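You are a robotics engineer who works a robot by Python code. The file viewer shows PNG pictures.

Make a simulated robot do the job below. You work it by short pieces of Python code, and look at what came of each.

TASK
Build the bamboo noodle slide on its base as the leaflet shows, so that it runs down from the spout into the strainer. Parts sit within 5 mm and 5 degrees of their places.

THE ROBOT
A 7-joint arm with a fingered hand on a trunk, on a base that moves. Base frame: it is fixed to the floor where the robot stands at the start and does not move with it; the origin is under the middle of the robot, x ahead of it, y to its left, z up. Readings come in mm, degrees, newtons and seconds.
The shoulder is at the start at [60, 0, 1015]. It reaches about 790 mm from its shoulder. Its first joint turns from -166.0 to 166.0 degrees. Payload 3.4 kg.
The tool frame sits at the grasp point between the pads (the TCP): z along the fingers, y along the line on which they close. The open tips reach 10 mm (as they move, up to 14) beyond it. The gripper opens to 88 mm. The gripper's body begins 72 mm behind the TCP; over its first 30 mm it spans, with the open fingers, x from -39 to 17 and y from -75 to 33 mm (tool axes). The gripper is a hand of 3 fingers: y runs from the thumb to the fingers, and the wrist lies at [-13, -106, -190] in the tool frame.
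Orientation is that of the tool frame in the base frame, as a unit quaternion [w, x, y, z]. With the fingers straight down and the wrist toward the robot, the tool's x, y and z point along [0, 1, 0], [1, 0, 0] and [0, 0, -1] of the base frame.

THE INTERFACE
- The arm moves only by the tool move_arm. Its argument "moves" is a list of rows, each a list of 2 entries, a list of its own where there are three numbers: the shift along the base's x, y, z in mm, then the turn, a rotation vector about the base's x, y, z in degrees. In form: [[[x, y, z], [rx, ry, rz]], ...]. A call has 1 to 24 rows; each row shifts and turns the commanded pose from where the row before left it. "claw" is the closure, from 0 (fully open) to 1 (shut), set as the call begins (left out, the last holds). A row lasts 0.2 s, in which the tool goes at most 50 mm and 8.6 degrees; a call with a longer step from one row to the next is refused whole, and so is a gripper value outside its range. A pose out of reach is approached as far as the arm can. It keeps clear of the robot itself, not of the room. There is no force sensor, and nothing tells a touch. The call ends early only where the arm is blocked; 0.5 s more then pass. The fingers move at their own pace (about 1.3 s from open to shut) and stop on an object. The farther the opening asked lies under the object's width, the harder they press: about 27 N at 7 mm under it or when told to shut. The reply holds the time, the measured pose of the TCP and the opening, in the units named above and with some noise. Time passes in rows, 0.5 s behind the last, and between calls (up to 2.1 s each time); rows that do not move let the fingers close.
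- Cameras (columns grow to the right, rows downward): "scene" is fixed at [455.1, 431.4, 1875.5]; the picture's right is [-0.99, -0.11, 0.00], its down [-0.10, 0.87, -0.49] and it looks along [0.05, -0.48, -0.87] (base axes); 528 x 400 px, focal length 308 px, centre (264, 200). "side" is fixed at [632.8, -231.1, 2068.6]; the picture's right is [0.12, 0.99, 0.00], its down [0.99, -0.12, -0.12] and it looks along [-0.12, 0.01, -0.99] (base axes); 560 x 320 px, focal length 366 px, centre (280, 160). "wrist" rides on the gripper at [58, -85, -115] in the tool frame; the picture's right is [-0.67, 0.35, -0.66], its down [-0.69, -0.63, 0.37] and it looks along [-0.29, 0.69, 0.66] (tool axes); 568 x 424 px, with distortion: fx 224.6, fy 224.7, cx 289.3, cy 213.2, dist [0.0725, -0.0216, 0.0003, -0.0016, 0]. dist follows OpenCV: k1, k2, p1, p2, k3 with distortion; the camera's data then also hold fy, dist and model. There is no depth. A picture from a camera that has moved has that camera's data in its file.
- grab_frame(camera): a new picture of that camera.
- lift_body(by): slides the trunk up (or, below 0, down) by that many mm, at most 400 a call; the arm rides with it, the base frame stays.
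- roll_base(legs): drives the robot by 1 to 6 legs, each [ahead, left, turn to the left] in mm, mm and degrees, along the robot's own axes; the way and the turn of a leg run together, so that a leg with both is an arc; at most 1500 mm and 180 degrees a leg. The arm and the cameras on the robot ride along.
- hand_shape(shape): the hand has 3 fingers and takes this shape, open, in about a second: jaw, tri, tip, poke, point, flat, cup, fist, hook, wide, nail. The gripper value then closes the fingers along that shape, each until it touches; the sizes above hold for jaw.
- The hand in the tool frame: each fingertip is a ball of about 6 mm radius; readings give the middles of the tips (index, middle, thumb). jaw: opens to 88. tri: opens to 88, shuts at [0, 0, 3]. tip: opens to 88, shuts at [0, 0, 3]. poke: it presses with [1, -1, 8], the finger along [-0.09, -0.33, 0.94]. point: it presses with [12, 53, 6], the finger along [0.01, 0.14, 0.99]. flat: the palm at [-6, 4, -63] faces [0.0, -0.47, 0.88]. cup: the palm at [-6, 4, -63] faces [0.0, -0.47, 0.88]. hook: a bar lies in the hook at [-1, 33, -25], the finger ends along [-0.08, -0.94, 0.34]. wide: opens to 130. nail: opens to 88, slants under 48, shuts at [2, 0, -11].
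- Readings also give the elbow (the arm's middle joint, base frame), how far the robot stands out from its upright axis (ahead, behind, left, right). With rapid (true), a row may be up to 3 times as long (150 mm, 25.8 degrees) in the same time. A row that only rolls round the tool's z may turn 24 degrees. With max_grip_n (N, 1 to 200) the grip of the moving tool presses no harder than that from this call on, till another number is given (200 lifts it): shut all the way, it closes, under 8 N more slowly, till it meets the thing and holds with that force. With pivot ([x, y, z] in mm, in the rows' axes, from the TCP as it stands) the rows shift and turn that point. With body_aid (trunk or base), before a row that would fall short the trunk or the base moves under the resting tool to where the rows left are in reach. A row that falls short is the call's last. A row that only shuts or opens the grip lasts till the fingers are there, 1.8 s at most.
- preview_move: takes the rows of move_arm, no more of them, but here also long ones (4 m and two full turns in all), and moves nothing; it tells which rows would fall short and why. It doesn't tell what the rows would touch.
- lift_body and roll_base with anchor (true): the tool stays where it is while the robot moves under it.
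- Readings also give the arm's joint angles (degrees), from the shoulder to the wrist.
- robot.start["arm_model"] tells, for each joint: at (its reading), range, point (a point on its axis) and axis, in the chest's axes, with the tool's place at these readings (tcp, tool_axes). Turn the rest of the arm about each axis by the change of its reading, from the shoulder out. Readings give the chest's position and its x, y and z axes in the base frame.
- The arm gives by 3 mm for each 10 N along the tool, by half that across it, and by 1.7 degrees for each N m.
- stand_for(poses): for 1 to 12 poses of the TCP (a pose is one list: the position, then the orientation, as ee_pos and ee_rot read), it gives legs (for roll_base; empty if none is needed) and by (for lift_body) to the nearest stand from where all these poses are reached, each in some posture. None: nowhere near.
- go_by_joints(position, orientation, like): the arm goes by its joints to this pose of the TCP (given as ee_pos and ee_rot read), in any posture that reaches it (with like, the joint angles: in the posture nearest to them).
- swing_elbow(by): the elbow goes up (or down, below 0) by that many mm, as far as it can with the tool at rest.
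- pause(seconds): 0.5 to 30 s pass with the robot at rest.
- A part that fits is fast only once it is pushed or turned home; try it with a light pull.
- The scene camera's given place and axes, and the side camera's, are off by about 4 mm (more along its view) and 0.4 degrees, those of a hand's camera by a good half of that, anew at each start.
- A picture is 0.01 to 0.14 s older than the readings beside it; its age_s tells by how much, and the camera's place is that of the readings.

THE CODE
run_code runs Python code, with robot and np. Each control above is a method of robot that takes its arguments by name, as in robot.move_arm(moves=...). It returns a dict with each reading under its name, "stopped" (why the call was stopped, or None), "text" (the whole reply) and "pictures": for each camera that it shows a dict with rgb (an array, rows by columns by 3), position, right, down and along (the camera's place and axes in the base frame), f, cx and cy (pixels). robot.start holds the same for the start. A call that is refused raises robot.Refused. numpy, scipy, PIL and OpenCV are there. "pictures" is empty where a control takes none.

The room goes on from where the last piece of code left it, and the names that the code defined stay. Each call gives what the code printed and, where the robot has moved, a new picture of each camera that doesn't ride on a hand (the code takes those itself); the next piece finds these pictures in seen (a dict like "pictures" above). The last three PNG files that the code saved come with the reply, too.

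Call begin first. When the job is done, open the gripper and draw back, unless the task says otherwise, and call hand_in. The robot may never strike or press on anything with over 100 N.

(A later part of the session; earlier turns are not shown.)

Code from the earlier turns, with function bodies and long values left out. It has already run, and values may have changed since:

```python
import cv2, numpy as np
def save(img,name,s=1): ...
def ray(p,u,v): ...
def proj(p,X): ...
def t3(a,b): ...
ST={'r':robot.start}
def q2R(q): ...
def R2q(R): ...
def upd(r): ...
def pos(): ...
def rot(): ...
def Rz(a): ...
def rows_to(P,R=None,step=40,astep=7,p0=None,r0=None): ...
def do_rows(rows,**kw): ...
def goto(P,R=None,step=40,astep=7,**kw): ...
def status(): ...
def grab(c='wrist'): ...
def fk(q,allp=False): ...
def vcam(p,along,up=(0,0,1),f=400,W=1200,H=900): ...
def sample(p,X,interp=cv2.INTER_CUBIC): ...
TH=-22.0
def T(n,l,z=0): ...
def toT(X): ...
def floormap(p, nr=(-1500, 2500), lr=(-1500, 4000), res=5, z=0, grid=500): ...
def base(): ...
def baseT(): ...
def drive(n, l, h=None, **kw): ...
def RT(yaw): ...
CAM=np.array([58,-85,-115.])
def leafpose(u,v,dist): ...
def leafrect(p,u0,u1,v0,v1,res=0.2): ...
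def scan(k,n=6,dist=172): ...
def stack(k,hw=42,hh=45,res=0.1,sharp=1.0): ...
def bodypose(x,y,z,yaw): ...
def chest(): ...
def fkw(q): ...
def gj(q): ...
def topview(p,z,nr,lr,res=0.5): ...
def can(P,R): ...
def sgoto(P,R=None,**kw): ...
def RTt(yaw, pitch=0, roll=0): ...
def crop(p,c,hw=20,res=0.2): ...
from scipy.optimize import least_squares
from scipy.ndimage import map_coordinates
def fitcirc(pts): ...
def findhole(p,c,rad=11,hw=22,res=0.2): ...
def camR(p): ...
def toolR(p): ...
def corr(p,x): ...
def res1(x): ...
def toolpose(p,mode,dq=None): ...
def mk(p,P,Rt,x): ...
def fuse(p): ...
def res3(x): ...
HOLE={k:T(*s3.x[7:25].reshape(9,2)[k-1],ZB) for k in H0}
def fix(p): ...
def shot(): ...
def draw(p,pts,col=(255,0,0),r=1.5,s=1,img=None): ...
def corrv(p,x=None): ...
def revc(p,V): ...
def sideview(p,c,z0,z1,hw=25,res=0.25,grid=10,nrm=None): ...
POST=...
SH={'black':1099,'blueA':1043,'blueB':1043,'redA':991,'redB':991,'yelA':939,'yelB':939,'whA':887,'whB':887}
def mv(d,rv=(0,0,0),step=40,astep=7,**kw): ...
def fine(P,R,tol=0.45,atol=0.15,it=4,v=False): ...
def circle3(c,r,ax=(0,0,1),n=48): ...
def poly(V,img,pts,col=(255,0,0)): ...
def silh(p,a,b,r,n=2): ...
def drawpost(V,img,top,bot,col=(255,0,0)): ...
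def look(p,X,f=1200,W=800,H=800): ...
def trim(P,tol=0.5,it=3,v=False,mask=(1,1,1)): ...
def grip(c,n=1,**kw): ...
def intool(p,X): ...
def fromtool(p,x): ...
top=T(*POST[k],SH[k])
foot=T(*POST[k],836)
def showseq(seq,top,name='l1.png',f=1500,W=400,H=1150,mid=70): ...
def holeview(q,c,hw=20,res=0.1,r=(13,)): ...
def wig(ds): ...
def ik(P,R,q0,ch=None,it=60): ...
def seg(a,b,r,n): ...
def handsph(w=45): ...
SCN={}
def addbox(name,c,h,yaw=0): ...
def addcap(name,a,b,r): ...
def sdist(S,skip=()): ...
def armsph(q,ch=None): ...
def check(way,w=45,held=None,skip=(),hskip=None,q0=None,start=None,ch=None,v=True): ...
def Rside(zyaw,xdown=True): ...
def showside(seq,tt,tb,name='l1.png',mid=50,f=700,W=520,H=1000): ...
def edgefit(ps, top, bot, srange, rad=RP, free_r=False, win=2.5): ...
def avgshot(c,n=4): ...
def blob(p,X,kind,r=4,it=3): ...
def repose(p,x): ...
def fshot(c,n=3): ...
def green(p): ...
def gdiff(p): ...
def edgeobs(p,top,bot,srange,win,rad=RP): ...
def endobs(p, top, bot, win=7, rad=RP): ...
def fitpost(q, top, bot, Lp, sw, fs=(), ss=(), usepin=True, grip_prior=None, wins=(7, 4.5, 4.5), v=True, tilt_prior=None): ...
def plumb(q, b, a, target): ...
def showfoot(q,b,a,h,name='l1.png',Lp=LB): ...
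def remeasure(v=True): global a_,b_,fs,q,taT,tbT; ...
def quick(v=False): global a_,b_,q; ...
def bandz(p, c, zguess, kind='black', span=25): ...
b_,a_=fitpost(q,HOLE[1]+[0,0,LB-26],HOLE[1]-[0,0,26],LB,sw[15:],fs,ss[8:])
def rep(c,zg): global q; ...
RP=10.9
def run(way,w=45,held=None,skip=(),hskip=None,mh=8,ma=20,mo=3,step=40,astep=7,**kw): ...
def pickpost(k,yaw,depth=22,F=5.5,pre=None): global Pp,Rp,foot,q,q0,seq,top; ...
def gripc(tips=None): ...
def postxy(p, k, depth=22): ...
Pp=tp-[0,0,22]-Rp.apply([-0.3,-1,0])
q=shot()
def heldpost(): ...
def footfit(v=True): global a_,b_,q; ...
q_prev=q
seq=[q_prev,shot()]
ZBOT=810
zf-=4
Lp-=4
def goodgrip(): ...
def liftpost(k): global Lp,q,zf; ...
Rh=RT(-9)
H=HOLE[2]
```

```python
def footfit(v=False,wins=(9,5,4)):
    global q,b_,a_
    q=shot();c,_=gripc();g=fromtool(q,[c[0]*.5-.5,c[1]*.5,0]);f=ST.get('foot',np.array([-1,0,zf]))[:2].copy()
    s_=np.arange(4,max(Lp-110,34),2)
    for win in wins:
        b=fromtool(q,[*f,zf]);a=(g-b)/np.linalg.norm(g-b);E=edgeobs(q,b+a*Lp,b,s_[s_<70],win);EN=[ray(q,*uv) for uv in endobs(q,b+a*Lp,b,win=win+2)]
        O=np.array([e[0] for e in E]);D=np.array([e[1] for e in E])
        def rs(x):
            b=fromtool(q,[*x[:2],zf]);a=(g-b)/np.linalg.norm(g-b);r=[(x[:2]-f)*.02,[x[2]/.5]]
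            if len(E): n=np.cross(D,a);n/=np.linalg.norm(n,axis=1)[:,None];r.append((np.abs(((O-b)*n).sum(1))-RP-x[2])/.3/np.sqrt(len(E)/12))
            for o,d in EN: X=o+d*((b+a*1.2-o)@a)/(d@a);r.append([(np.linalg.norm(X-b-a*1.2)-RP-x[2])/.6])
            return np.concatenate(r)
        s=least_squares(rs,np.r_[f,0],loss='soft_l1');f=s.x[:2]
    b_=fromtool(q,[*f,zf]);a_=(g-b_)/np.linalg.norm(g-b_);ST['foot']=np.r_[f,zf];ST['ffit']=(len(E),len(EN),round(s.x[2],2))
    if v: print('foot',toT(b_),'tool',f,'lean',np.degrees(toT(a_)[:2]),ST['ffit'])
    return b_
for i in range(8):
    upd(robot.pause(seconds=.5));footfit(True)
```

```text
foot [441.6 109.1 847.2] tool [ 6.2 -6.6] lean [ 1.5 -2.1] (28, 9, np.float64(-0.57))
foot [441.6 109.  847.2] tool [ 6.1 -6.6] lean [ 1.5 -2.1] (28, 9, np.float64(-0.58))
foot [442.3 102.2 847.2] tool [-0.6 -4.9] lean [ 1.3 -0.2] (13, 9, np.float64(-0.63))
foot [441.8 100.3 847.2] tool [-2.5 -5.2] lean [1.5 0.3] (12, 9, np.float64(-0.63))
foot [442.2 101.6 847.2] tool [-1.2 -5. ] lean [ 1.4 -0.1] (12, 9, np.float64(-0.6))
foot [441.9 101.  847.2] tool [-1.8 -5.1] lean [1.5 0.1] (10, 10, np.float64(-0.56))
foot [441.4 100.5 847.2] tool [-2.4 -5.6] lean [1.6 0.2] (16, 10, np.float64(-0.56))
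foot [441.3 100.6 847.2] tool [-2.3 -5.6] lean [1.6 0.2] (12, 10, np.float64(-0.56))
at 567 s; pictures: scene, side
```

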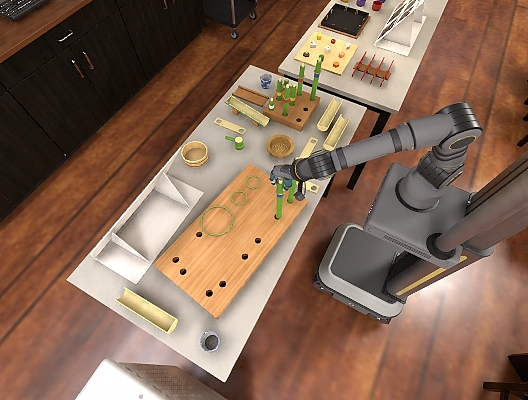

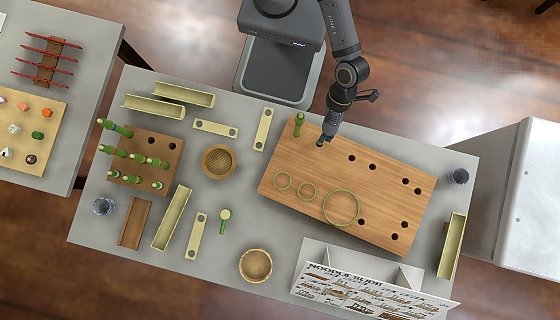

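```python
def edgeobs(p,top,bot,srange,win,rad=None):
    rad=RP if rad is None else rad
    ax=(top-bot)/np.linalg.norm(top-bot);g=green(p);gd=gdiff(p);H,W=g.shape;out=[]
    for s_ in srange:
        c=bot+ax*s_;lines,sd_=silh(p,c,c+ax,rad)
        for ln,sg in zip(lines,(1,-1)):
            ts=np.linspace(-win,win,41);uv=proj(p,ln[0]+ts[:,None]*sd_*sg)
            if uv.min()<2 or uv[:,0].max()>W-3 or uv[:,1].max()>H-3: continue
            pr=map_coordinates(g,[uv[:,1],uv[:,0]],order=1)
            if pr[:5].mean()<0.09 or pr[-5:].mean()>0.03: continue
            pr=map_coordinates(gd,[uv[:,1],uv[:,0]],order=1);a_,b_=pr[:5].mean(),pr[-5:].mean()
            if a_-b_<15: continue
            th=(a_+b_)/2;kk=np.where(pr>th)[0][-1]
            if kk>=40: continue
            f=(pr[kk]-th)/(pr[kk]-pr[kk+1]);out.append(ray(p,*(uv[kk]+f*(uv[kk+1]-uv[kk]))))
    return out
def settle(n=8):
    prev=None
    for i in range(n):
        upd(robot.pause(seconds=.6));footfit();f=ST['foot'][:2].copy()
        if prev is not None and np.linalg.norm(f-prev)<0.5: break
        prev=f
    return b_
def aim(H,h=3.0,tol=1.0,it=7):
    for i in range(it):
        settle();d=H+[0,0,h]-b_;print(' off',toT(-d)+[0,0,h],ST['foot'][:2],ST['ffit'])
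        if np.linalg.norm(d[:2])<tol and abs(d[2])<1.6: return True
        if abs(d[2])<1: d[2]=0
        mv(d*(1 if np.linalg.norm(d)>3 else .8),step=1)
    return False
ok=aim(H);print(ok);showfoot(q,b_,a_,H,Lp=Lp)
```

```text
off [-6.7  0.  11.2] [-2.2 -5.4] (66, 10, np.float64(-0.39))
 off [-1.2  1.2  3.3] [-1.9 -7. ] (66, 9, np.float64(-0.41))
 off [-1.7  1.   3.1] [-1.3 -7.5] (66, 9, np.float64(-0.48))
 off [-0.3  0.   3.1] [-0.8 -8.6] (66, 10, np.float64(-0.55))
True
at 576 s; pictures: scene, side, l1.png
```

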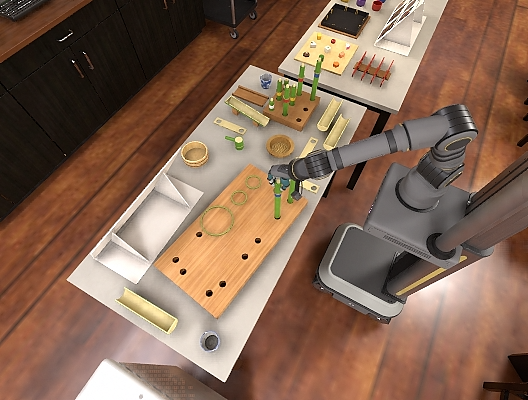

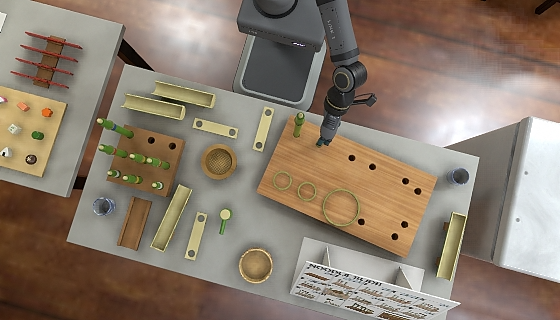

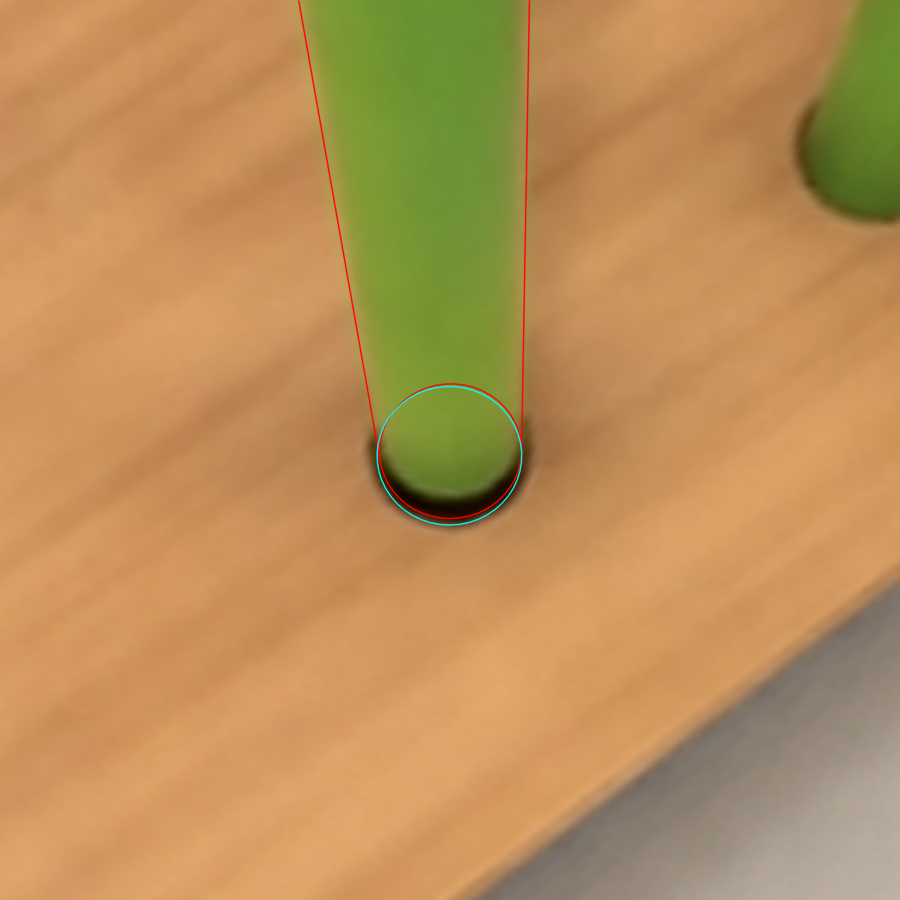

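```python
def gdiff(p):
    im=p['rgb'].astype(float);return im[...,1]-0.72*im[...,0]
def green(p):
    im=p['rgb'].astype(float);return (im[...,1]-np.maximum(im[...,0],im[...,2]))/(im.sum(2)+60)*3
ok=aim(H);print(ok);showfoot(q,b_,a_,H,Lp=Lp)
```

```text
off [ 1.7 -1.7  3.1] [-2.2 -6.4] (66, 11, np.float64(-0.42))
 off [ 1.  -0.2  2.9] [-2.4 -6.4] (66, 11, np.float64(-0.43))
True
at 579 s; pictures: scene, side, l1.png
```

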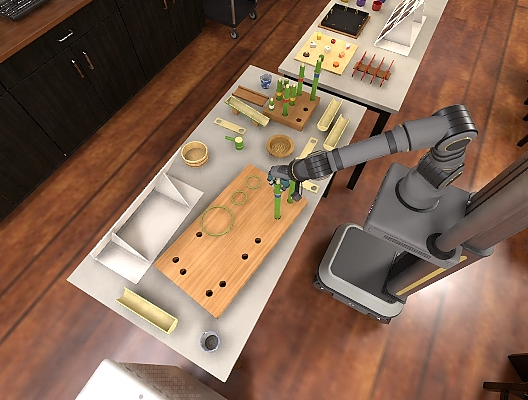

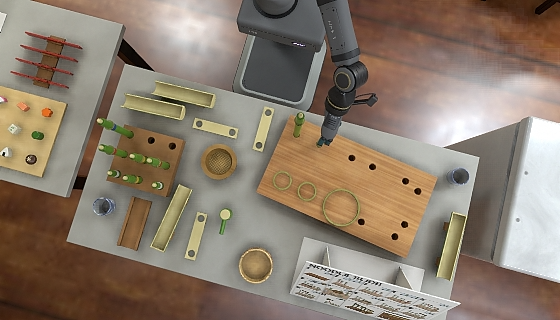

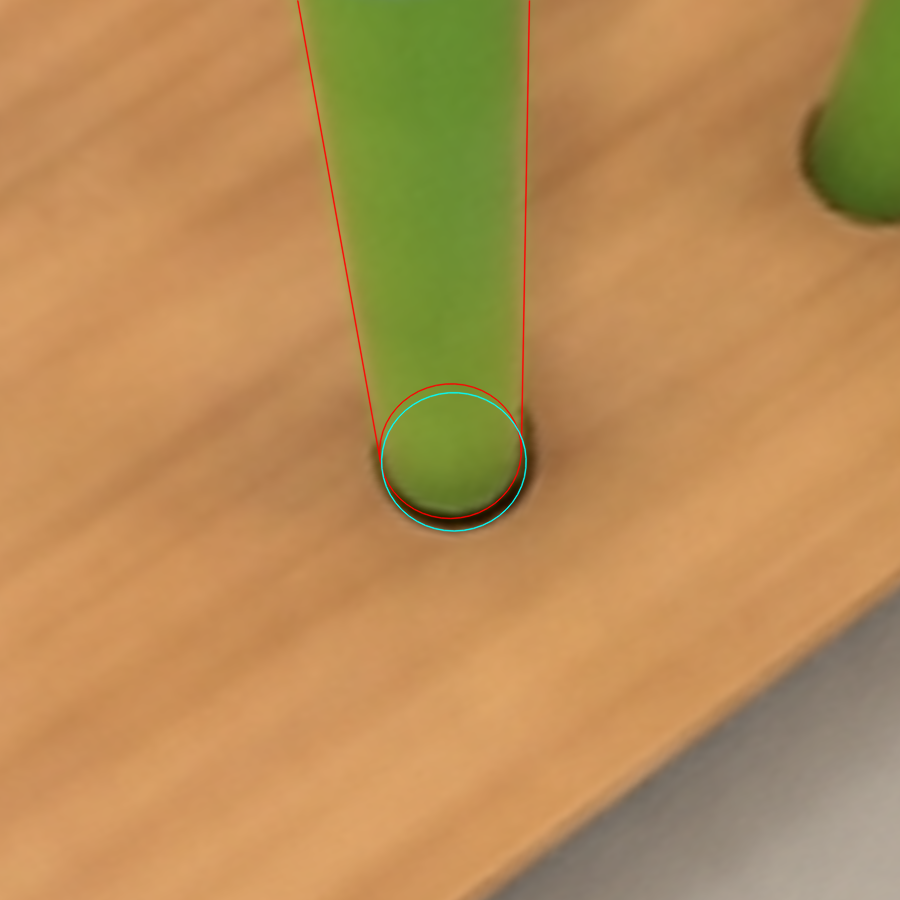

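```python
def bandtool(q,k):
    # tool z of the colour band's lower edge on the post's near side
    z0=zf-(SH[k]-ZBOT)+(75 if SH[k]>900 else 38);c,_=gripc(q['tips']);c=np.array([c[0]*.5-.5,c[1]*.5]);f=ST.get('foot',[-1,0,zf])
    w=CAM[:2]/np.linalg.norm(CAM[:2]);zs=np.arange(z0-12,z0+(16 if SH[k]>900 else 8),.25);g=green(q)
    X=np.c_[c+(np.array(f[:2])-c)*(zs/zf)[:,None]+11*w,zs];uv=proj(q,fromtool(q,X));pr=map_coordinates(g,[uv[:,1],uv[:,0]],order=1)
    th=pr[-10:].mean()*.4;kk=np.where(pr<th)[0]
    return float(zs[kk[-1]]) if len(kk) else np.nan
def insert(k,H):
    global q
    b0=bandtool(q,k);z0=q['P'][2]
    mv([0,0,-9],step=1);upd(robot.pause(seconds=.5));q=shot();b1=bandtool(q,k);print('in 6: dz',round(q['P'][2]-z0,1),'slip',b0-b1,q['w'])
    if not (b0-b1<2.6 and q['P'][2]-z0<-6.8): print('did not enter?');return False
    c,_=gripc();g=fromtool(q,[c[0]*.5-.5,c[1]*.5,0]);d=H-g;d[2]=-3;mv(d,step=1.5)
    q=shot();g=fromtool(q,[c[0]*.5-.5,c[1]*.5,0]);d=H-g;d[2]=ZBOT+zf-1.5-q['P'][2];mv(d,step=2.5);upd(robot.pause(seconds=.5));q=shot();b2=bandtool(q,k)
    print('seated: foot z',round(q['P'][2]-zf+(b0-b2),1),'slip',b0-b2,'hand z err',round(q['P'][2]-ZBOT-zf,1),q['w'])
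    return q['P'][2]-zf+(b0-b2)<ZBOT+6
def letgo(k,H,up=55):
    grip(0.72);grip(0.55);upd(robot.pause(seconds=.5));addcap(k,H,H+[0,0,SH[k]-836+5],13)
    mv([0,0,up],step=15)
if insert('blueA',H):
    letgo('blueA',H);q=shot();V=look(q,H+[0,0,130],f=1200,W=900,H=1000);im=V['rgb'].copy();drawpost(V,im,H+[0,0,SH['blueA']-836],H);save(im,'l1.png')
else: showfoot(q,b_,a_,H,Lp=Lp)
```

```text
in 6: dz -8.5 slip 0.0 16.2
seated: foot z 811.6 slip 2.25 hand z err -0.7 16.8
at 590 s; pictures: scene, side, l1.png
```

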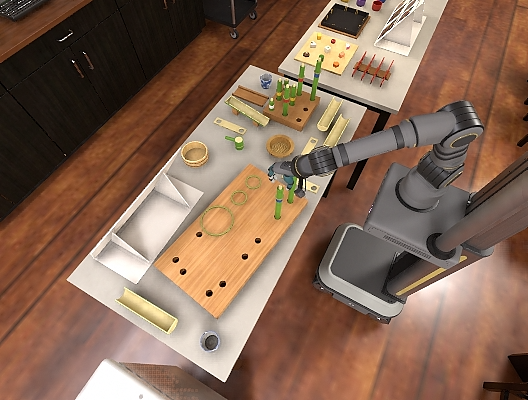

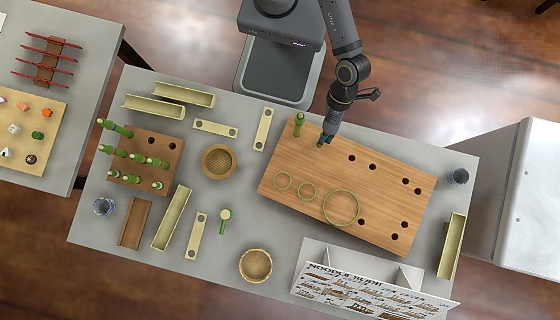

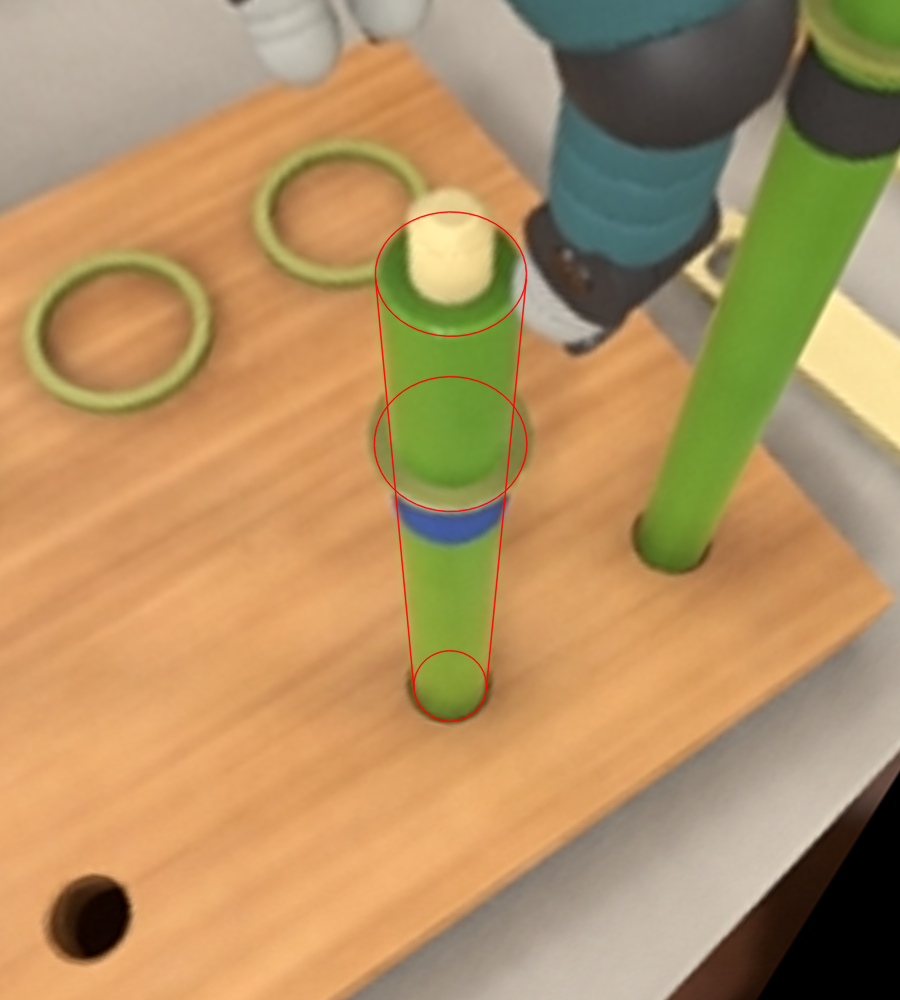

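```python
def pickpost(k,yaw,depth=22,F=5.5,pre=()):
    global q,top,foot,Pp,Rp,seq
    top=T(*POST[k],SH[k]);foot=T(*POST[k],836);Rp=RT(yaw);go=Rp.apply([-0.4,-0.7,0]);Pp=top-[0,0,depth]-go
    if not run(list(pre)+[(Pp+[0,0,depth+42],Rp)],claw=0.55): return False
    o=check([(Pp,Rp)],w=40,skip=(k,))
    if o[0][1]<6: print('too close');return False
    p=shot();tp,n_=postxy(p,k);print('seen at',toT(tp-top),n_);Pp=tp-[0,0,depth]-go
    mv(Pp+[0,0,6]-p['P'],step=15);p=shot();mv(Pp-p['P'])
    for att in range(3):
        p=trim(Pp,tol=.7,it=3)
        grip(0.68);grip(1.0,max_grip_n=F);upd(robot.pause(seconds=1));q=shot();seq=[p,q];c,r=gripc();print('w',q['w'],'centre',c,toT(p['P']-Pp))
        if -3.2<c[0]<1.6 and 13<q['w']<20: return True
        grip(0.72);grip(0.55);upd(robot.pause(seconds=.7));Pp=Pp+Rp.apply([np.clip((c[0]+1)*.4,-1.2,1.2),0,0])
    return False
k='blueB';H=HOLE[3]
if pickpost(k,-33,pre=[(T(480,100,1150),RT(-9)),(T(540,-300,1150),RT(-25))]) and liftpost(k):
    seq.append(shot());showseq(seq,top,mid=50,f=1300,W=450);status()
```

```text
[ 480.  100. 1150.] ik 0.6 hand (22.8, 'blueA', 14) arm (148.7, 'black', 12) held  [-57.  20. -24.  78. -20.  58.  52.]
[ 540. -300. 1150.] ik 0.3 hand (32.7, 'black', 14) arm (175.3, 'black', 12) held  [-16.  18. -38.  83.   9.  46.   4.]
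[ 585.8 -529.8 1085. ] ik 2.3 hand (21.6, 'blueB', 4) arm (185.4, 'blueB', 12) held  [ 31.  66. -30.  14.  31.  64.  -6.]
[ 585.8 -529.8 1021. ] ik 0.5 hand (29.8, 'redB', 0) arm (129.3, 'blueB', 12) held  [ 24.  61. -30.  39.  34.  48. -14.]
seen at [-0.5 -0.4  0. ] 152
w 16.8 centre [-2.8  1.6] [ 0.9 -0.3  0.5]
grip 17.0 [-1.   1.1] ok
grip 17.0 [-1.   1.1] ok
t 610.2 pos [344.7, -709.9, 1076.3] rot [0.0, 0.954, 0.301, -0.002] w 17.0 j [29.6, 65.6, -30.4, 17.4, 31.8, 62.4, -6.6] elbow [116.6, -375.3, 1186.8] base [-82.0, -143.3, -22.5] trunk [-579.0, 11.0]
at 610 s; pictures: scene, side, l1.png
```

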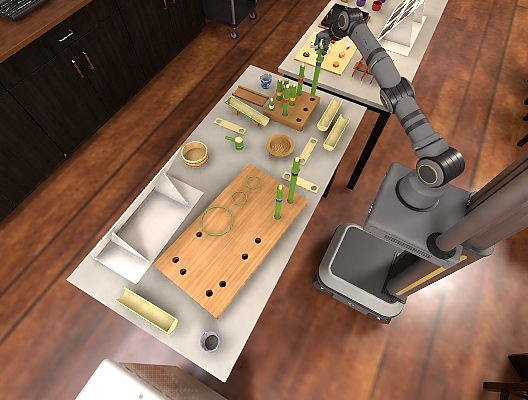

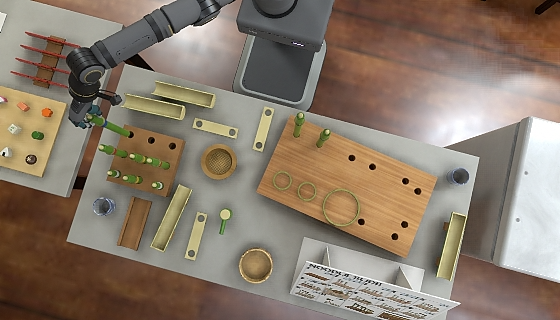

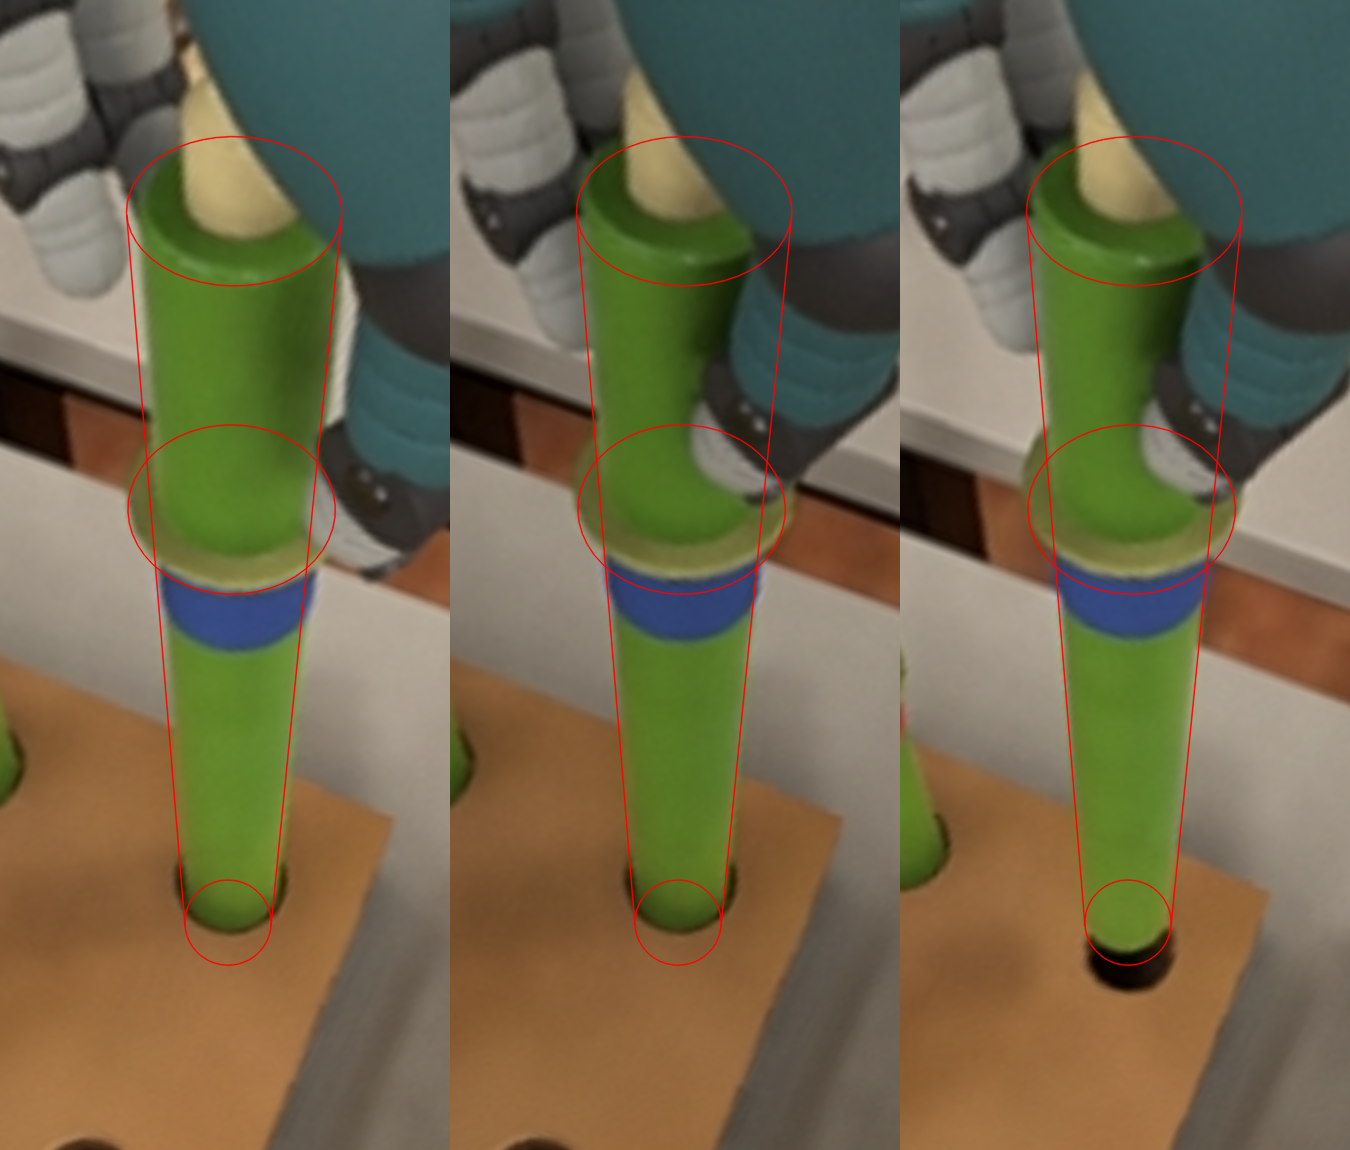

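```python
def placepost(k,H,yaw,way):
    global q
    Rh=RT(yaw)
    if not run(list(way)+[(H+[0,0,zf+30]-Rh.apply([-1,0,0]),Rh)],w=18,held=heldpost(),step=20,astep=3): return False
    if not goodgrip(): return False
    mv([0,0,-18],step=6)
    if not aim(H): showfoot(q,b_,a_,H,Lp=Lp);return False
    showfoot(q,b_,a_,H,name='l0.png',Lp=Lp)
    if not insert(k,H): showfoot(q,b_,a_,H,Lp=Lp);return False
    letgo(k,H);q=shot();V=look(q,H+[0,0,(SH[k]-836)*.6],f=1200,W=900,H=900);im=V['rgb'].copy();drawpost(V,im,H+[0,0,SH[k]-836],H);save(im,'l1.png');status();return True
zc=ZBOT+zf+70
ok=placepost(k,H,10,[(T(570,-400,zc),RT(-25)),(T(555,-200,zc),RT(-10)),(T(550,130,zc),RT(10))]);print(ok)
```

```text
[ 570.  -400.  1090.8] ik 0.6 hand (76.8, 'redB', 0) arm (260.5, 'redB', 12) held (30.3, 'rack', 11) [  4.  34. -32.  71.  26.  43. -14.]
[ 555.  -200.  1090.8] ik 0.3 hand (94.9, 'redA', 0) arm (210.4, 'black', 12) held (40.8, 'strainer', 11) [-24.  18. -33.  93.  12.  35.  -2.]
[ 550.   130.  1090.8] ik 0.5 hand (57.8, 'black', 20) arm (111.8, 'black', 12) held (39.7, 'strainer', 11) [-49.  37. -26.  66.   3.  45.  21.]
[ 466.4  220.2 1076.9] ik 0.2 hand (68.6, 'blueA', 14) arm (133.3, 'black', 12) held (29.0, 'board', 11) [-67.  36. -30.  70.  -5.  46.  39.]
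grip 17.0 [-1.   1.1] ok
 off [ 1.5  0.7 12.3] [0.5 0.7] (66, 11, np.float64(-0.45))
 off [ 0.4 -0.6  3.7] [0.2 0.9] (65, 11, np.float64(-0.38))
in 6: dz -10.1 slip 0.25 17.0
seated: foot z 809.0 slip 0.0 hand z err -1.0 17.4
t 637.1 pos [513.2, 29.5, 1073.5] rot [-0.002, 0.778, 0.629, -0.001] w 38.3 j [-66.2, 35.8, -28.9, 70.6, -5.7, 46.6, 39.0] elbow [113.2, -58.1, 1297.9] base [-82.0, -143.3, -22.5] trunk [-579.0, 11.0]
True
at 637 s; pictures: scene, side, l0.png, l1.png
```

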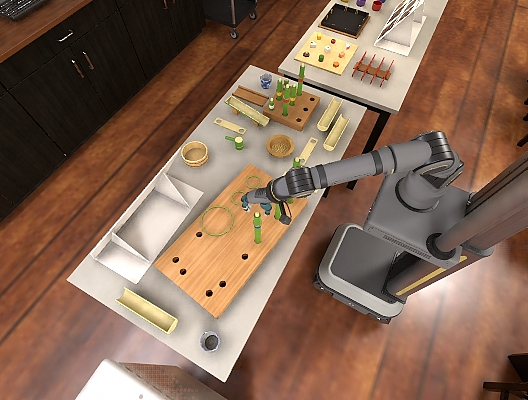

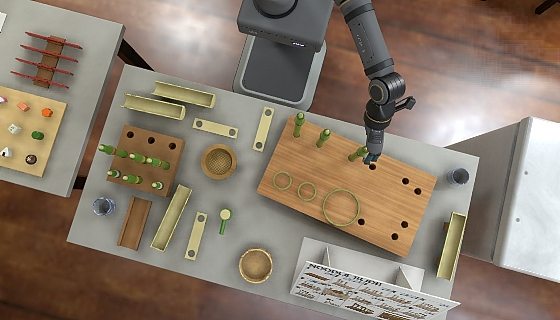

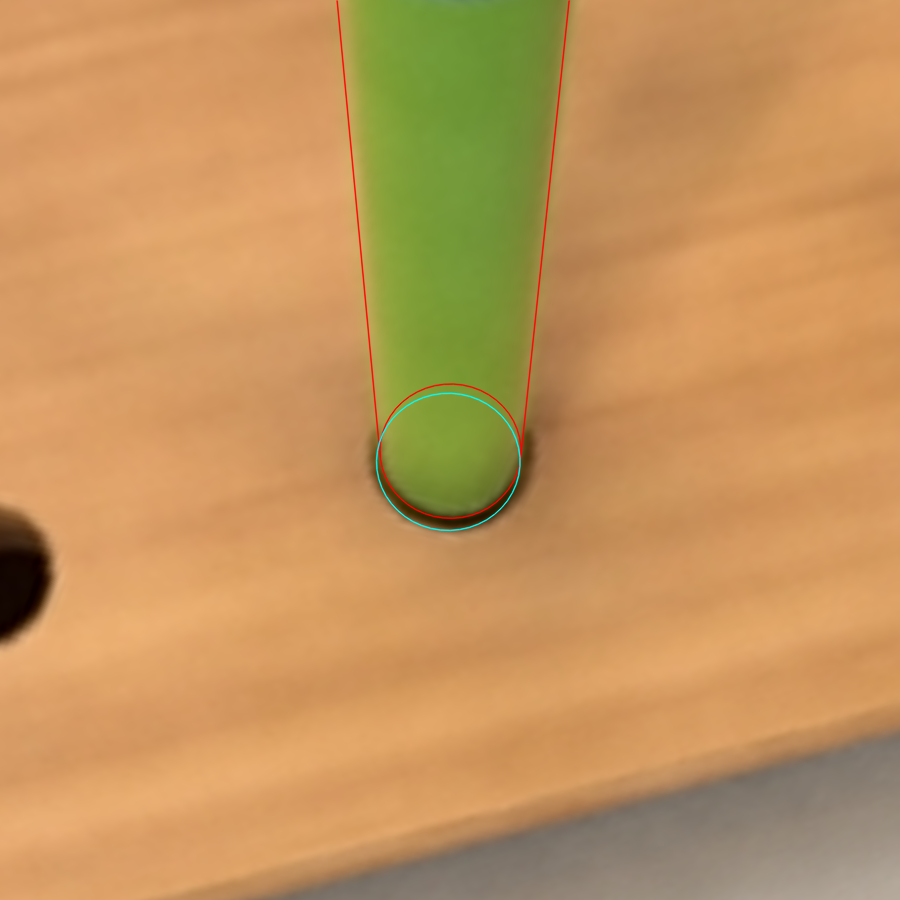

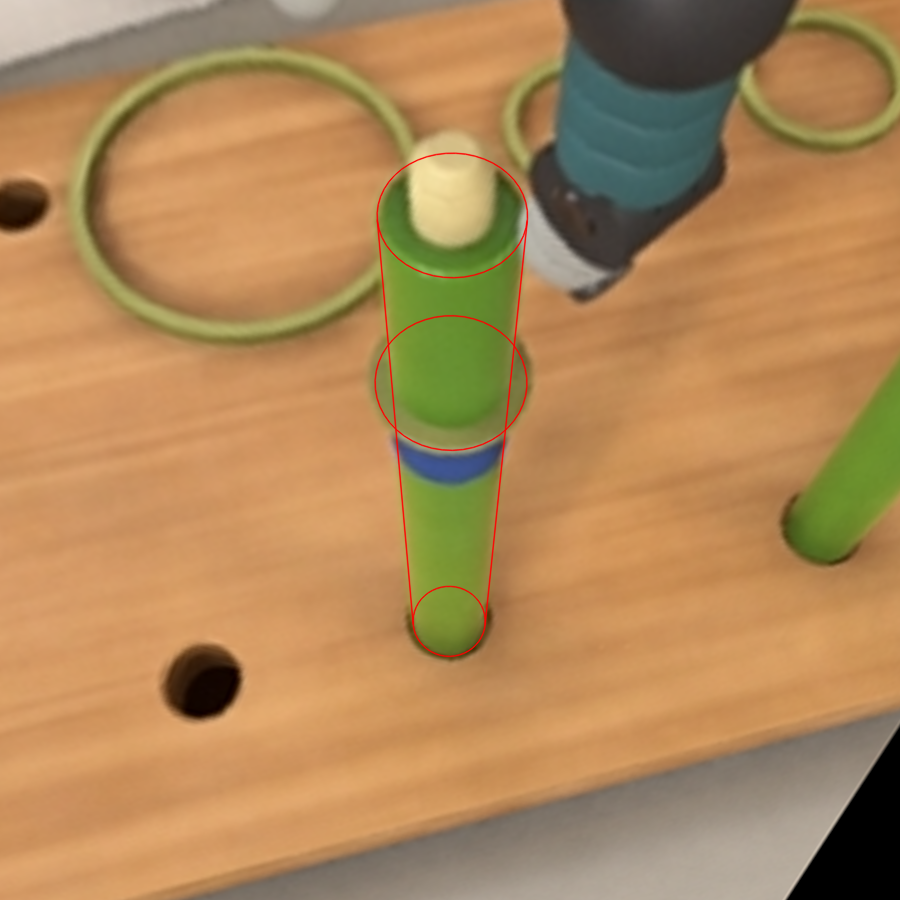

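```python
def shift(n,l,h=0,anchor=False):
    b=base();d=T(n,l)[:2]-b[:2];a=np.radians(b[2]);dh=(h+TH-b[2]+180)%360-180
    ah=d@[np.cos(a),np.sin(a)];lf=d@[-np.sin(a),np.cos(a)]
    legs=[[float(ah),float(lf),0.]]
    if abs(dh)>2: legs.append([0,0,float(dh)])
    kw={'anchor':True} if anchor else {}
    upd(robot.roll_base(legs=legs,**kw));print('baseT',baseT(),'hand',toT(pos()),ST['r']['joint angles']);return not ST['r']['stopped']
run([(T(520,200,1150),RT(10)),(T(540,-150,1150),RT(-10))])
shift(55,-250,anchor=True)
k='redA';H=HOLE[4]
if pickpost(k,-15) and liftpost(k):
    seq.append(shot());showseq(seq,top,mid=50,f=1300,W=450);status()
```

```text
[ 520.  200. 1150.] ik 0.5 hand (21.5, 'blueB', 14) arm (184.2, 'black', 12) held  [-53.  43. -26.  44.   1.  62.  28.]
[ 540. -150. 1150.] ik 0.5 hand (58.8, 'black', 14) arm (171.0, 'black', 12) held  [-36.  13. -38.  88.   2.  45.  10.]
baseT [  56.5 -251.2   -0.4] hand [ 541.4 -150.1 1150.7] [-51.3, -2.1, -31.7, 103.0, -24.1, 47.9, 40.2]
[ 655.8 -379.5 1033. ] ik 0.6 hand (23.7, 'redA', 14) arm (185.2, 'redA', 12) held  [ -7.  30. -28.  87.  26.  30. -17.]
[ 655.8 -379.5  969. ] ik 0.5 hand (47.0, 'yelA', 4) arm (129.4, 'redA', 12) held  [ -2.  35. -21.  91.  30.  21. -22.]
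seen at [-1.1  0.4  0. ] 101
w 14.3 centre [-2.3  1. ] [0.1 0.6 0.1]
grip 14.3 [-4.4  0.3] ok
grip 16.0 [-4.2  0.3] ok
t 658.5 pos [465.1, -595.0, 1025.1] rot [0.001, 0.895, 0.446, 0.001] w 13.7 j [-5.3, 30.4, -25.4, 87.8, 24.8, 28.5, -16.4] elbow [156.2, -336.5, 1315.2] base [-41.7, -254.0, -22.4] trunk [-579.0, 11.0]
at 659 s; pictures: scene, side, l1.png
```

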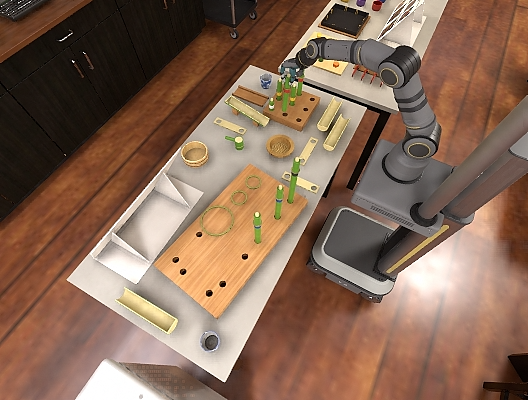

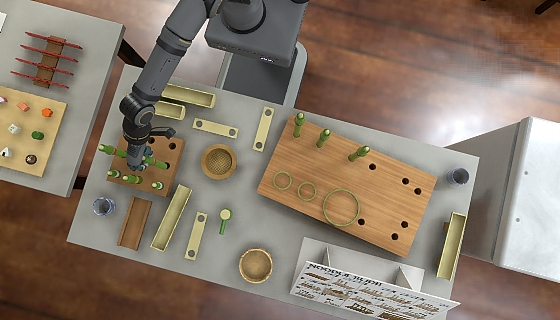

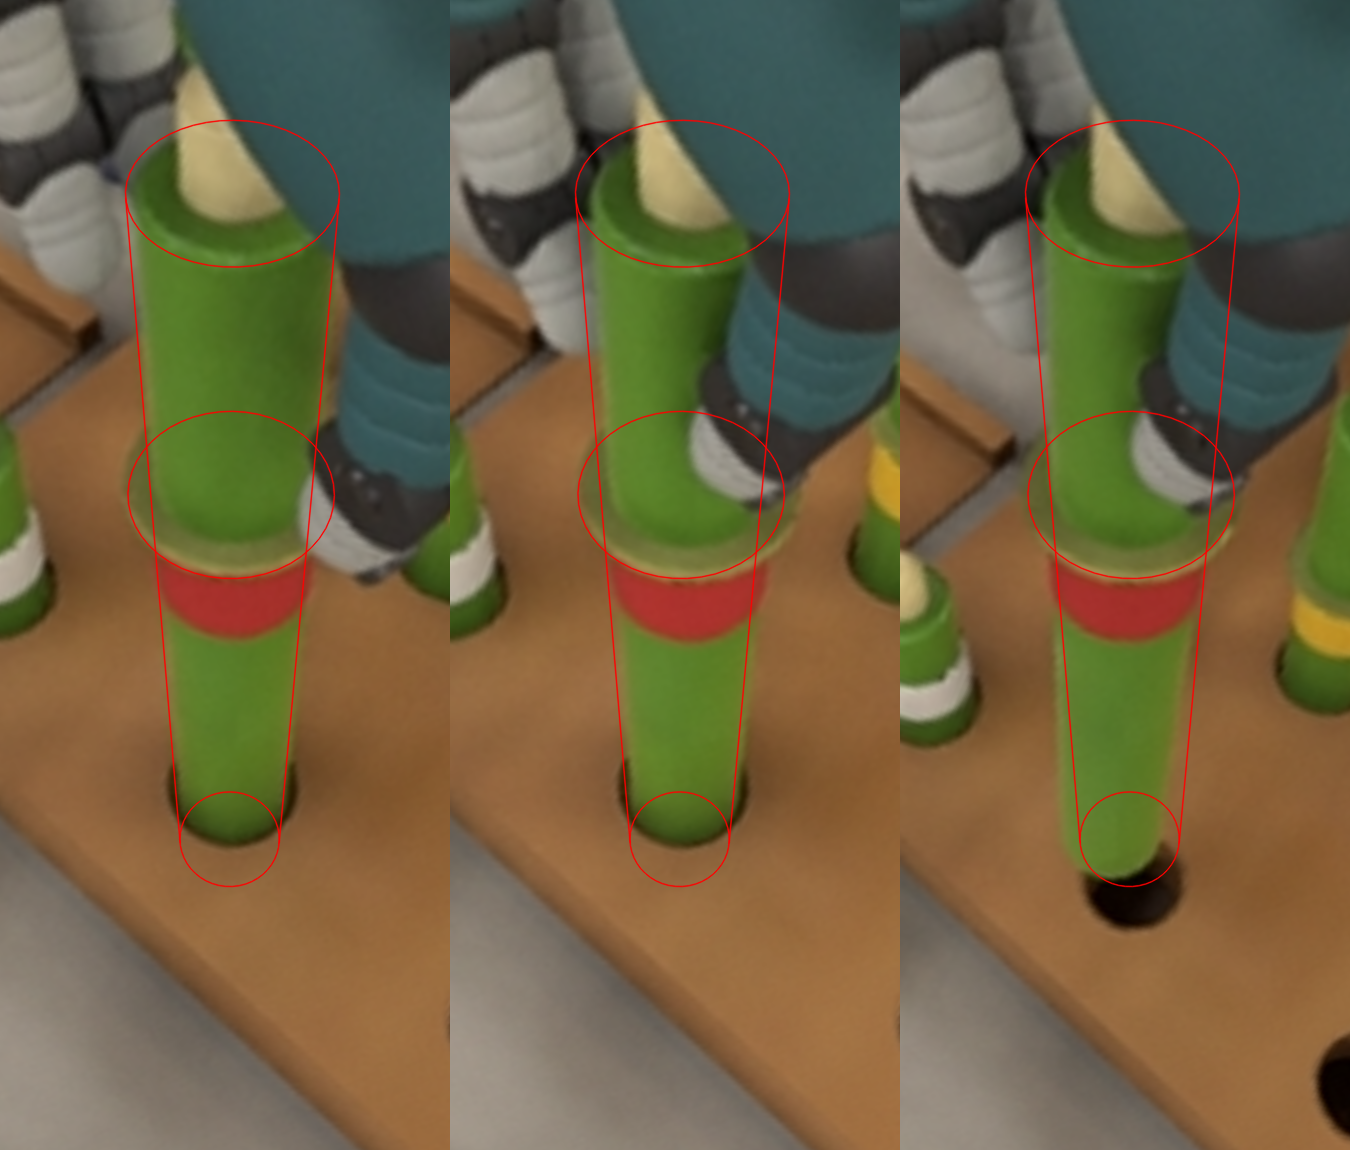

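```python
zc=ZBOT+zf+75
ok=run([(T(600,-330,zc),RT(-10)),(T(570,-70,zc),RT(0))],w=18,held=heldpost(),step=20,astep=3) and goodgrip() and shift(55,150,anchor=True) and goodgrip()
if ok: ok=placepost(k,H,-9,[(T(570,280,zc),RT(-9))])
print(ok)
```

```text
[ 600.  -330.  1044.7] ik 0.0 hand (92.2, 'yelA', 4) arm (244.6, 'redB', 12) held (33.3, 'rack', 11) [-14.  15. -28. 105.  18.  26. -15.]
[ 570.   -70.  1044.7] ik 0.3 hand (42.9, 'black', 30) arm (101.4, 'black', 12) held (38.6, 'strainer', 11) [-55.  16. -33. 104. -14.  29.  36.]
grip 14.4 [-3.3  0.6] ok
baseT [ 59.6 146.8  -0.6] hand [ 569.2  -71.7 1048. ] [7.9, 23.4, -31.1, 93.9, 49.3, 43.9, -64.5]
grip 14.2 [-3.3  0.6] ok
[ 570.   280.  1044.7] ik 0.6 hand (40.4, 'black', 30) arm (70.8, 'black', 12) held (48.0, 'board', 11) [-58.  14. -39. 108. -18.  30.  43.]
[ 478.1  294.3 1025.7] ik 0.0 hand (45.0, 'blueB', 11) arm (131.0, 'blueB', 12) held (29.0, 'board', 11) [-74.  -4. -42. 128. -48.  35.  76.]
grip 14.2 [-3.3  0.6] ok
 off [-3.7  1.4 11.5] [-2.7 -5.4] (66, 11, np.float64(-0.47))
 off [-1.2 -1.   1.7] [-2.6 -5.4] (66, 11, np.float64(-0.47))
 off [0.5 1.2 3.8] [-2.6 -5.5] (66, 11, np.float64(-0.47))
 off [-0.4 -0.7  3.9] [-2.6 -5.6] (66, 11, np.float64(-0.48))
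in 6: dz -8.9 slip 0.25 16.1
seated: foot z 812.3 slip 3.25 hand z err -1.0 14.9
t 697.9 pos [552.9, 95.5, 1023.0] rot [-0.001, 0.869, 0.494, 0.001] w 38.7 j [-72.2, -2.8, -40.3, 127.8, -47.9, 33.5, 75.7] elbow [187.9, 89.6, 1365.9] base [110.3, 113.7, -22.6] trunk [-578.0, 12.0]
True
at 698 s; pictures: scene, side, l0.png, l1.png
```

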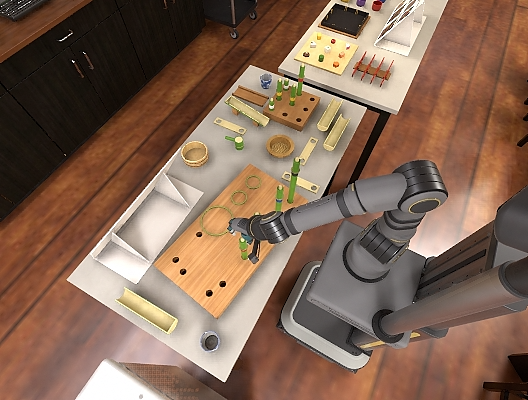

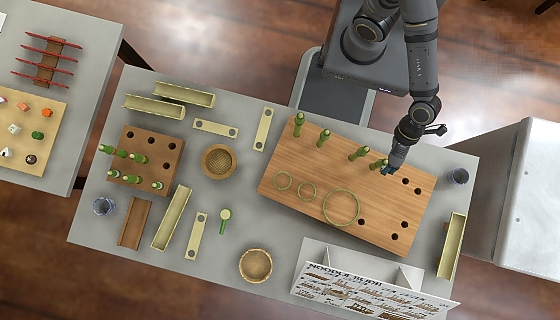

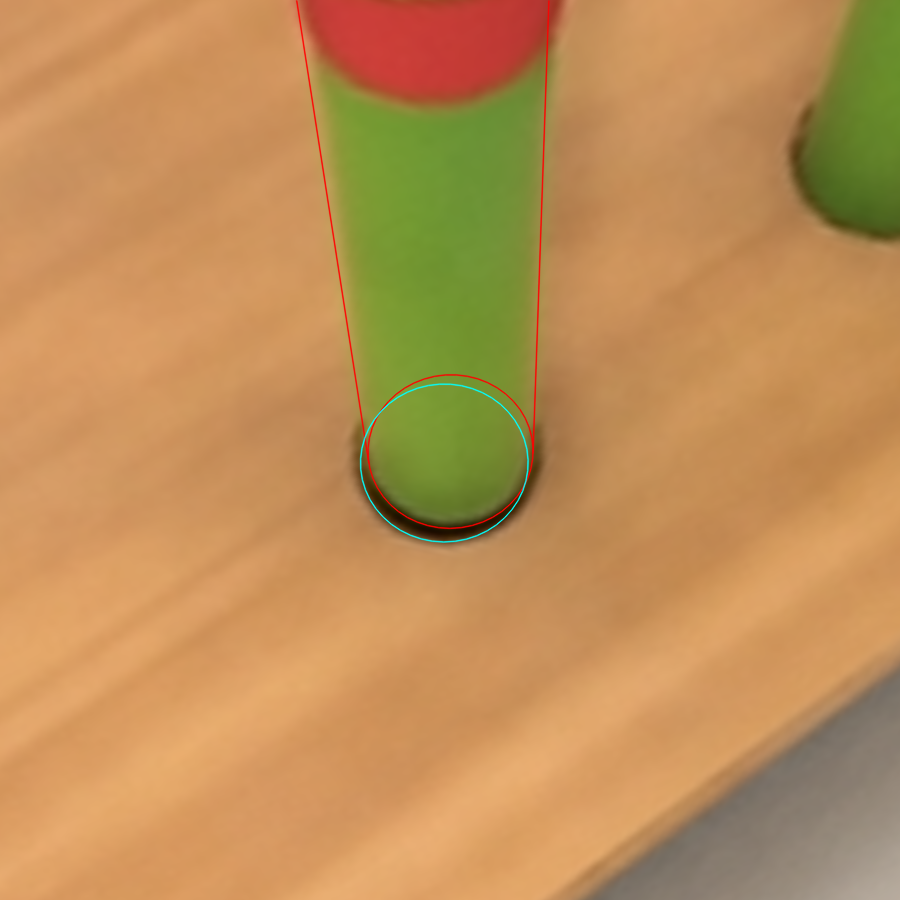

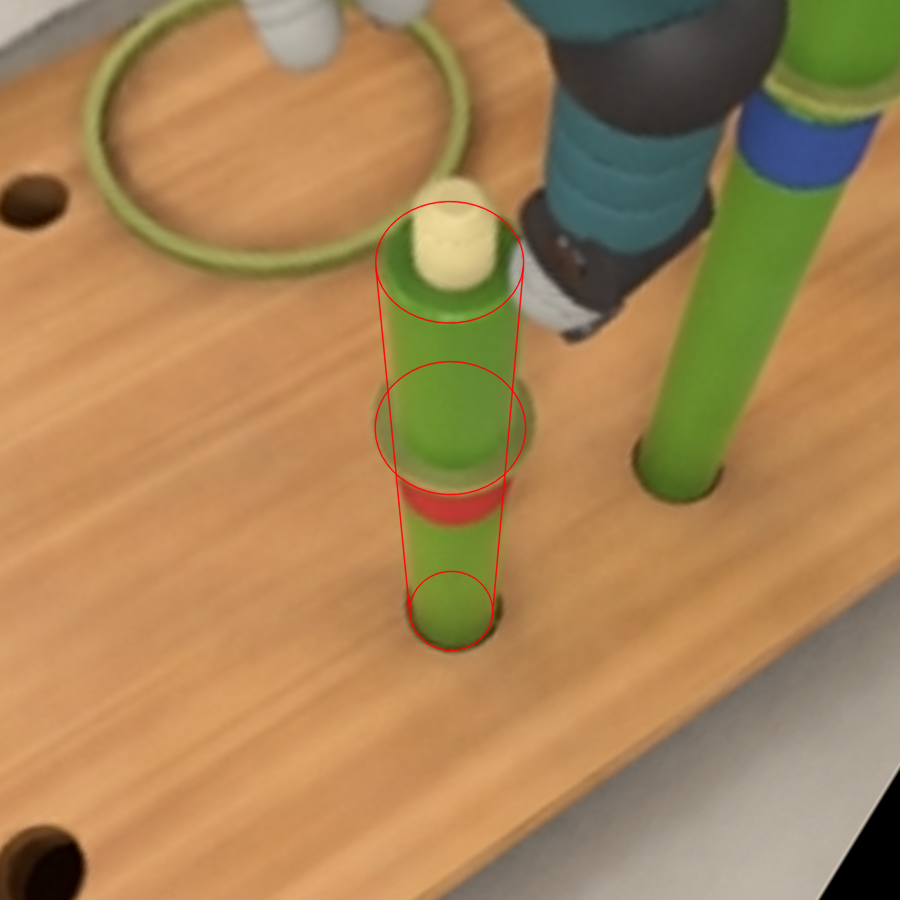

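```python
def gorack(l=-330,n=60):
    p=toT(pos());b=baseT()
    if not run([(T(p[0],p[1],1165),rot()),(T(520,b[1],1165),RT(-5))]): return False
    return shift(n,l)
k='redB';H=HOLE[5]
ok=gorack() and pickpost(k,-20) and liftpost(k)
if ok:
    seq.append(shot());showseq(seq,top,mid=50,f=1300,W=450,name='l2.png');zc=ZBOT+zf+75
    ok=run([(T(590,-480,zc),RT(-15)),(T(570,-300,zc),RT(-5)),(T(575,-70,zc),RT(0))],w=18,held=heldpost(),step=20,astep=3) and goodgrip() and shift(55,170,anchor=True) and goodgrip()
if ok: ok=placepost(k,H,5,[(T(580,280,zc),RT(0)),(T(560,410,zc),RT(5))])
print(ok)
```

```text
[ 476.9  295.7 1165. ] ik 0.6 hand (27.5, 'redA', 4) arm (154.6, 'blueB', 12) held  [-75. -15. -37. 110. -40.  60.  59.]
[ 520.   146.7 1165. ] ik 0.4 hand (94.2, 'blueB', 14) arm (216.5, 'black', 12) held  [-73. -25. -57. 109. -39.  52.  32.]
baseT [  55.  -334.8   -0.7] hand [ 520.8 -333.5 1166.7] [-76.4, -26.2, -59.0, 108.4, -41.3, 53.6, 33.2]
[ 655.8 -529.7 1033. ] ik 0.5 hand (23.7, 'redB', 14) arm (185.4, 'redB', 12) held  [-122.  -45. -122.   80.  -57.   42.   31.]
[ 655.8 -529.7  969. ] ik 0.6 hand (52.8, 'yelA', 14) arm (129.4, 'redB', 12) held  [-125.  -48. -129.   85.  -64.   33.   39.]
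seen at [-0.9 -0.8  0. ] 99
w 14.5 centre [ 2.8 -0.7] [-0.6  0.4 -0.8]
w 15.6 centre [-3.2 -0.7] [ 0.1  0.2 -0.1]
w 14.5 centre [-2.5 -0.9] [ 0.1  0.4 -0. ]
grip 13.8 [-1.6 -1.3] ok
grip 13.7 [-1.7 -0.9] ok
[ 590.  -480.  1043.6] ik 0.0 hand (81.6, 'yelA', 0) arm (237.0, 'yelA', 12) held (33.1, 'rack', 11) [-105.  -31. -110.  103.  -52.   34.   33.]
[ 570.  -300.  1043.6] ik 0.4 hand (88.5, 'yelA', 0) arm (271.8, 'yelA', 12) held (41.8, 'yelA', 9) [-118.  -19. -105.  114.  -52.   32.   49.]
[ 575.   -70.  1043.6] ik 13.6 hand (45.4, 'black', 30) arm (108.1, 'black', 12) held (40.0, 'strainer', 11) [-163.  -55.  -98.   90.  -91.   72.   78.]
grip 13.7 [-3.3 -1.5] ok
baseT [ 54.9 173.4  -0.5] hand [ 574.7  -63.  1040.9] [-95.0, -82.3, -75.3, 90.5, -86.3, 67.7, 7.3]
grip 13.7 [-3.3 -1.5] ok
[ 580.   280.  1043.6] ik 0.5 hand (38.4, 'black', 30) arm (55.0, 'black', 11) held (45.4, 'board', 11) [-130.  -66.  -81.  108.  -97.   73.   65.]
[ 560.   410.  1043.6] ik 0.4 hand (74.7, 'redA', 14) arm (92.6, 'black', 5) held (48.0, 'board', 11) [-154.  -63.  -87.   99.  -98.   76.   73.]
[ 496.1  412.9 1024.6] ik 0.5 hand (98.7, 'redA', 4) arm (104.0, 'black', 3) held (29.0, 'board', 11) [-150.  -61.  -84.  114.  -98.   78.   85.]
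grip 12.9 [-3.9 -1.3] ok
 off [-6.1  0.6 12.7] [ 0.4 -4.4] (66, 11, np.float64(-0.5))
 off [ 2.5 -3.7  3.4] [-4.9 -2.1] (66, 11, np.float64(-0.54))
 off [-1.9  5.6  2.8] [ 2.  -4.2] (66, 11, np.float64(-0.43))
 off [ 1.5 -4.2  3.6] [-3.5 -2.5] (66, 11, np.float64(-0.52))
 off [ 0.2 -1.3  3.9] [-3.6 -2.5] (66, 11, np.float64(-0.5))
 off [-0.2  0.6  3.3] [-3.7 -2.4] (66, 11, np.float64(-0.49))
in 6: dz -9.1 slip 0.0 13.2
seated: foot z 811.8 slip 2.75 hand z err -1.0 12.7
t 784.2 pos [613.5, 199.1, 1021.4] rot [-0.002, 0.804, 0.594, -0.001] w 37.5 j [-149.3, -43.2, -92.9, 114.5, -85.9, 62.2, 85.9] elbow [305.3, -4.4, 1292.3] base [115.8, 140.1, -22.5] trunk [-577.0, 13.0]
True
at 784 s; pictures: scene, side, l2.png, l0.png, l1.png
```

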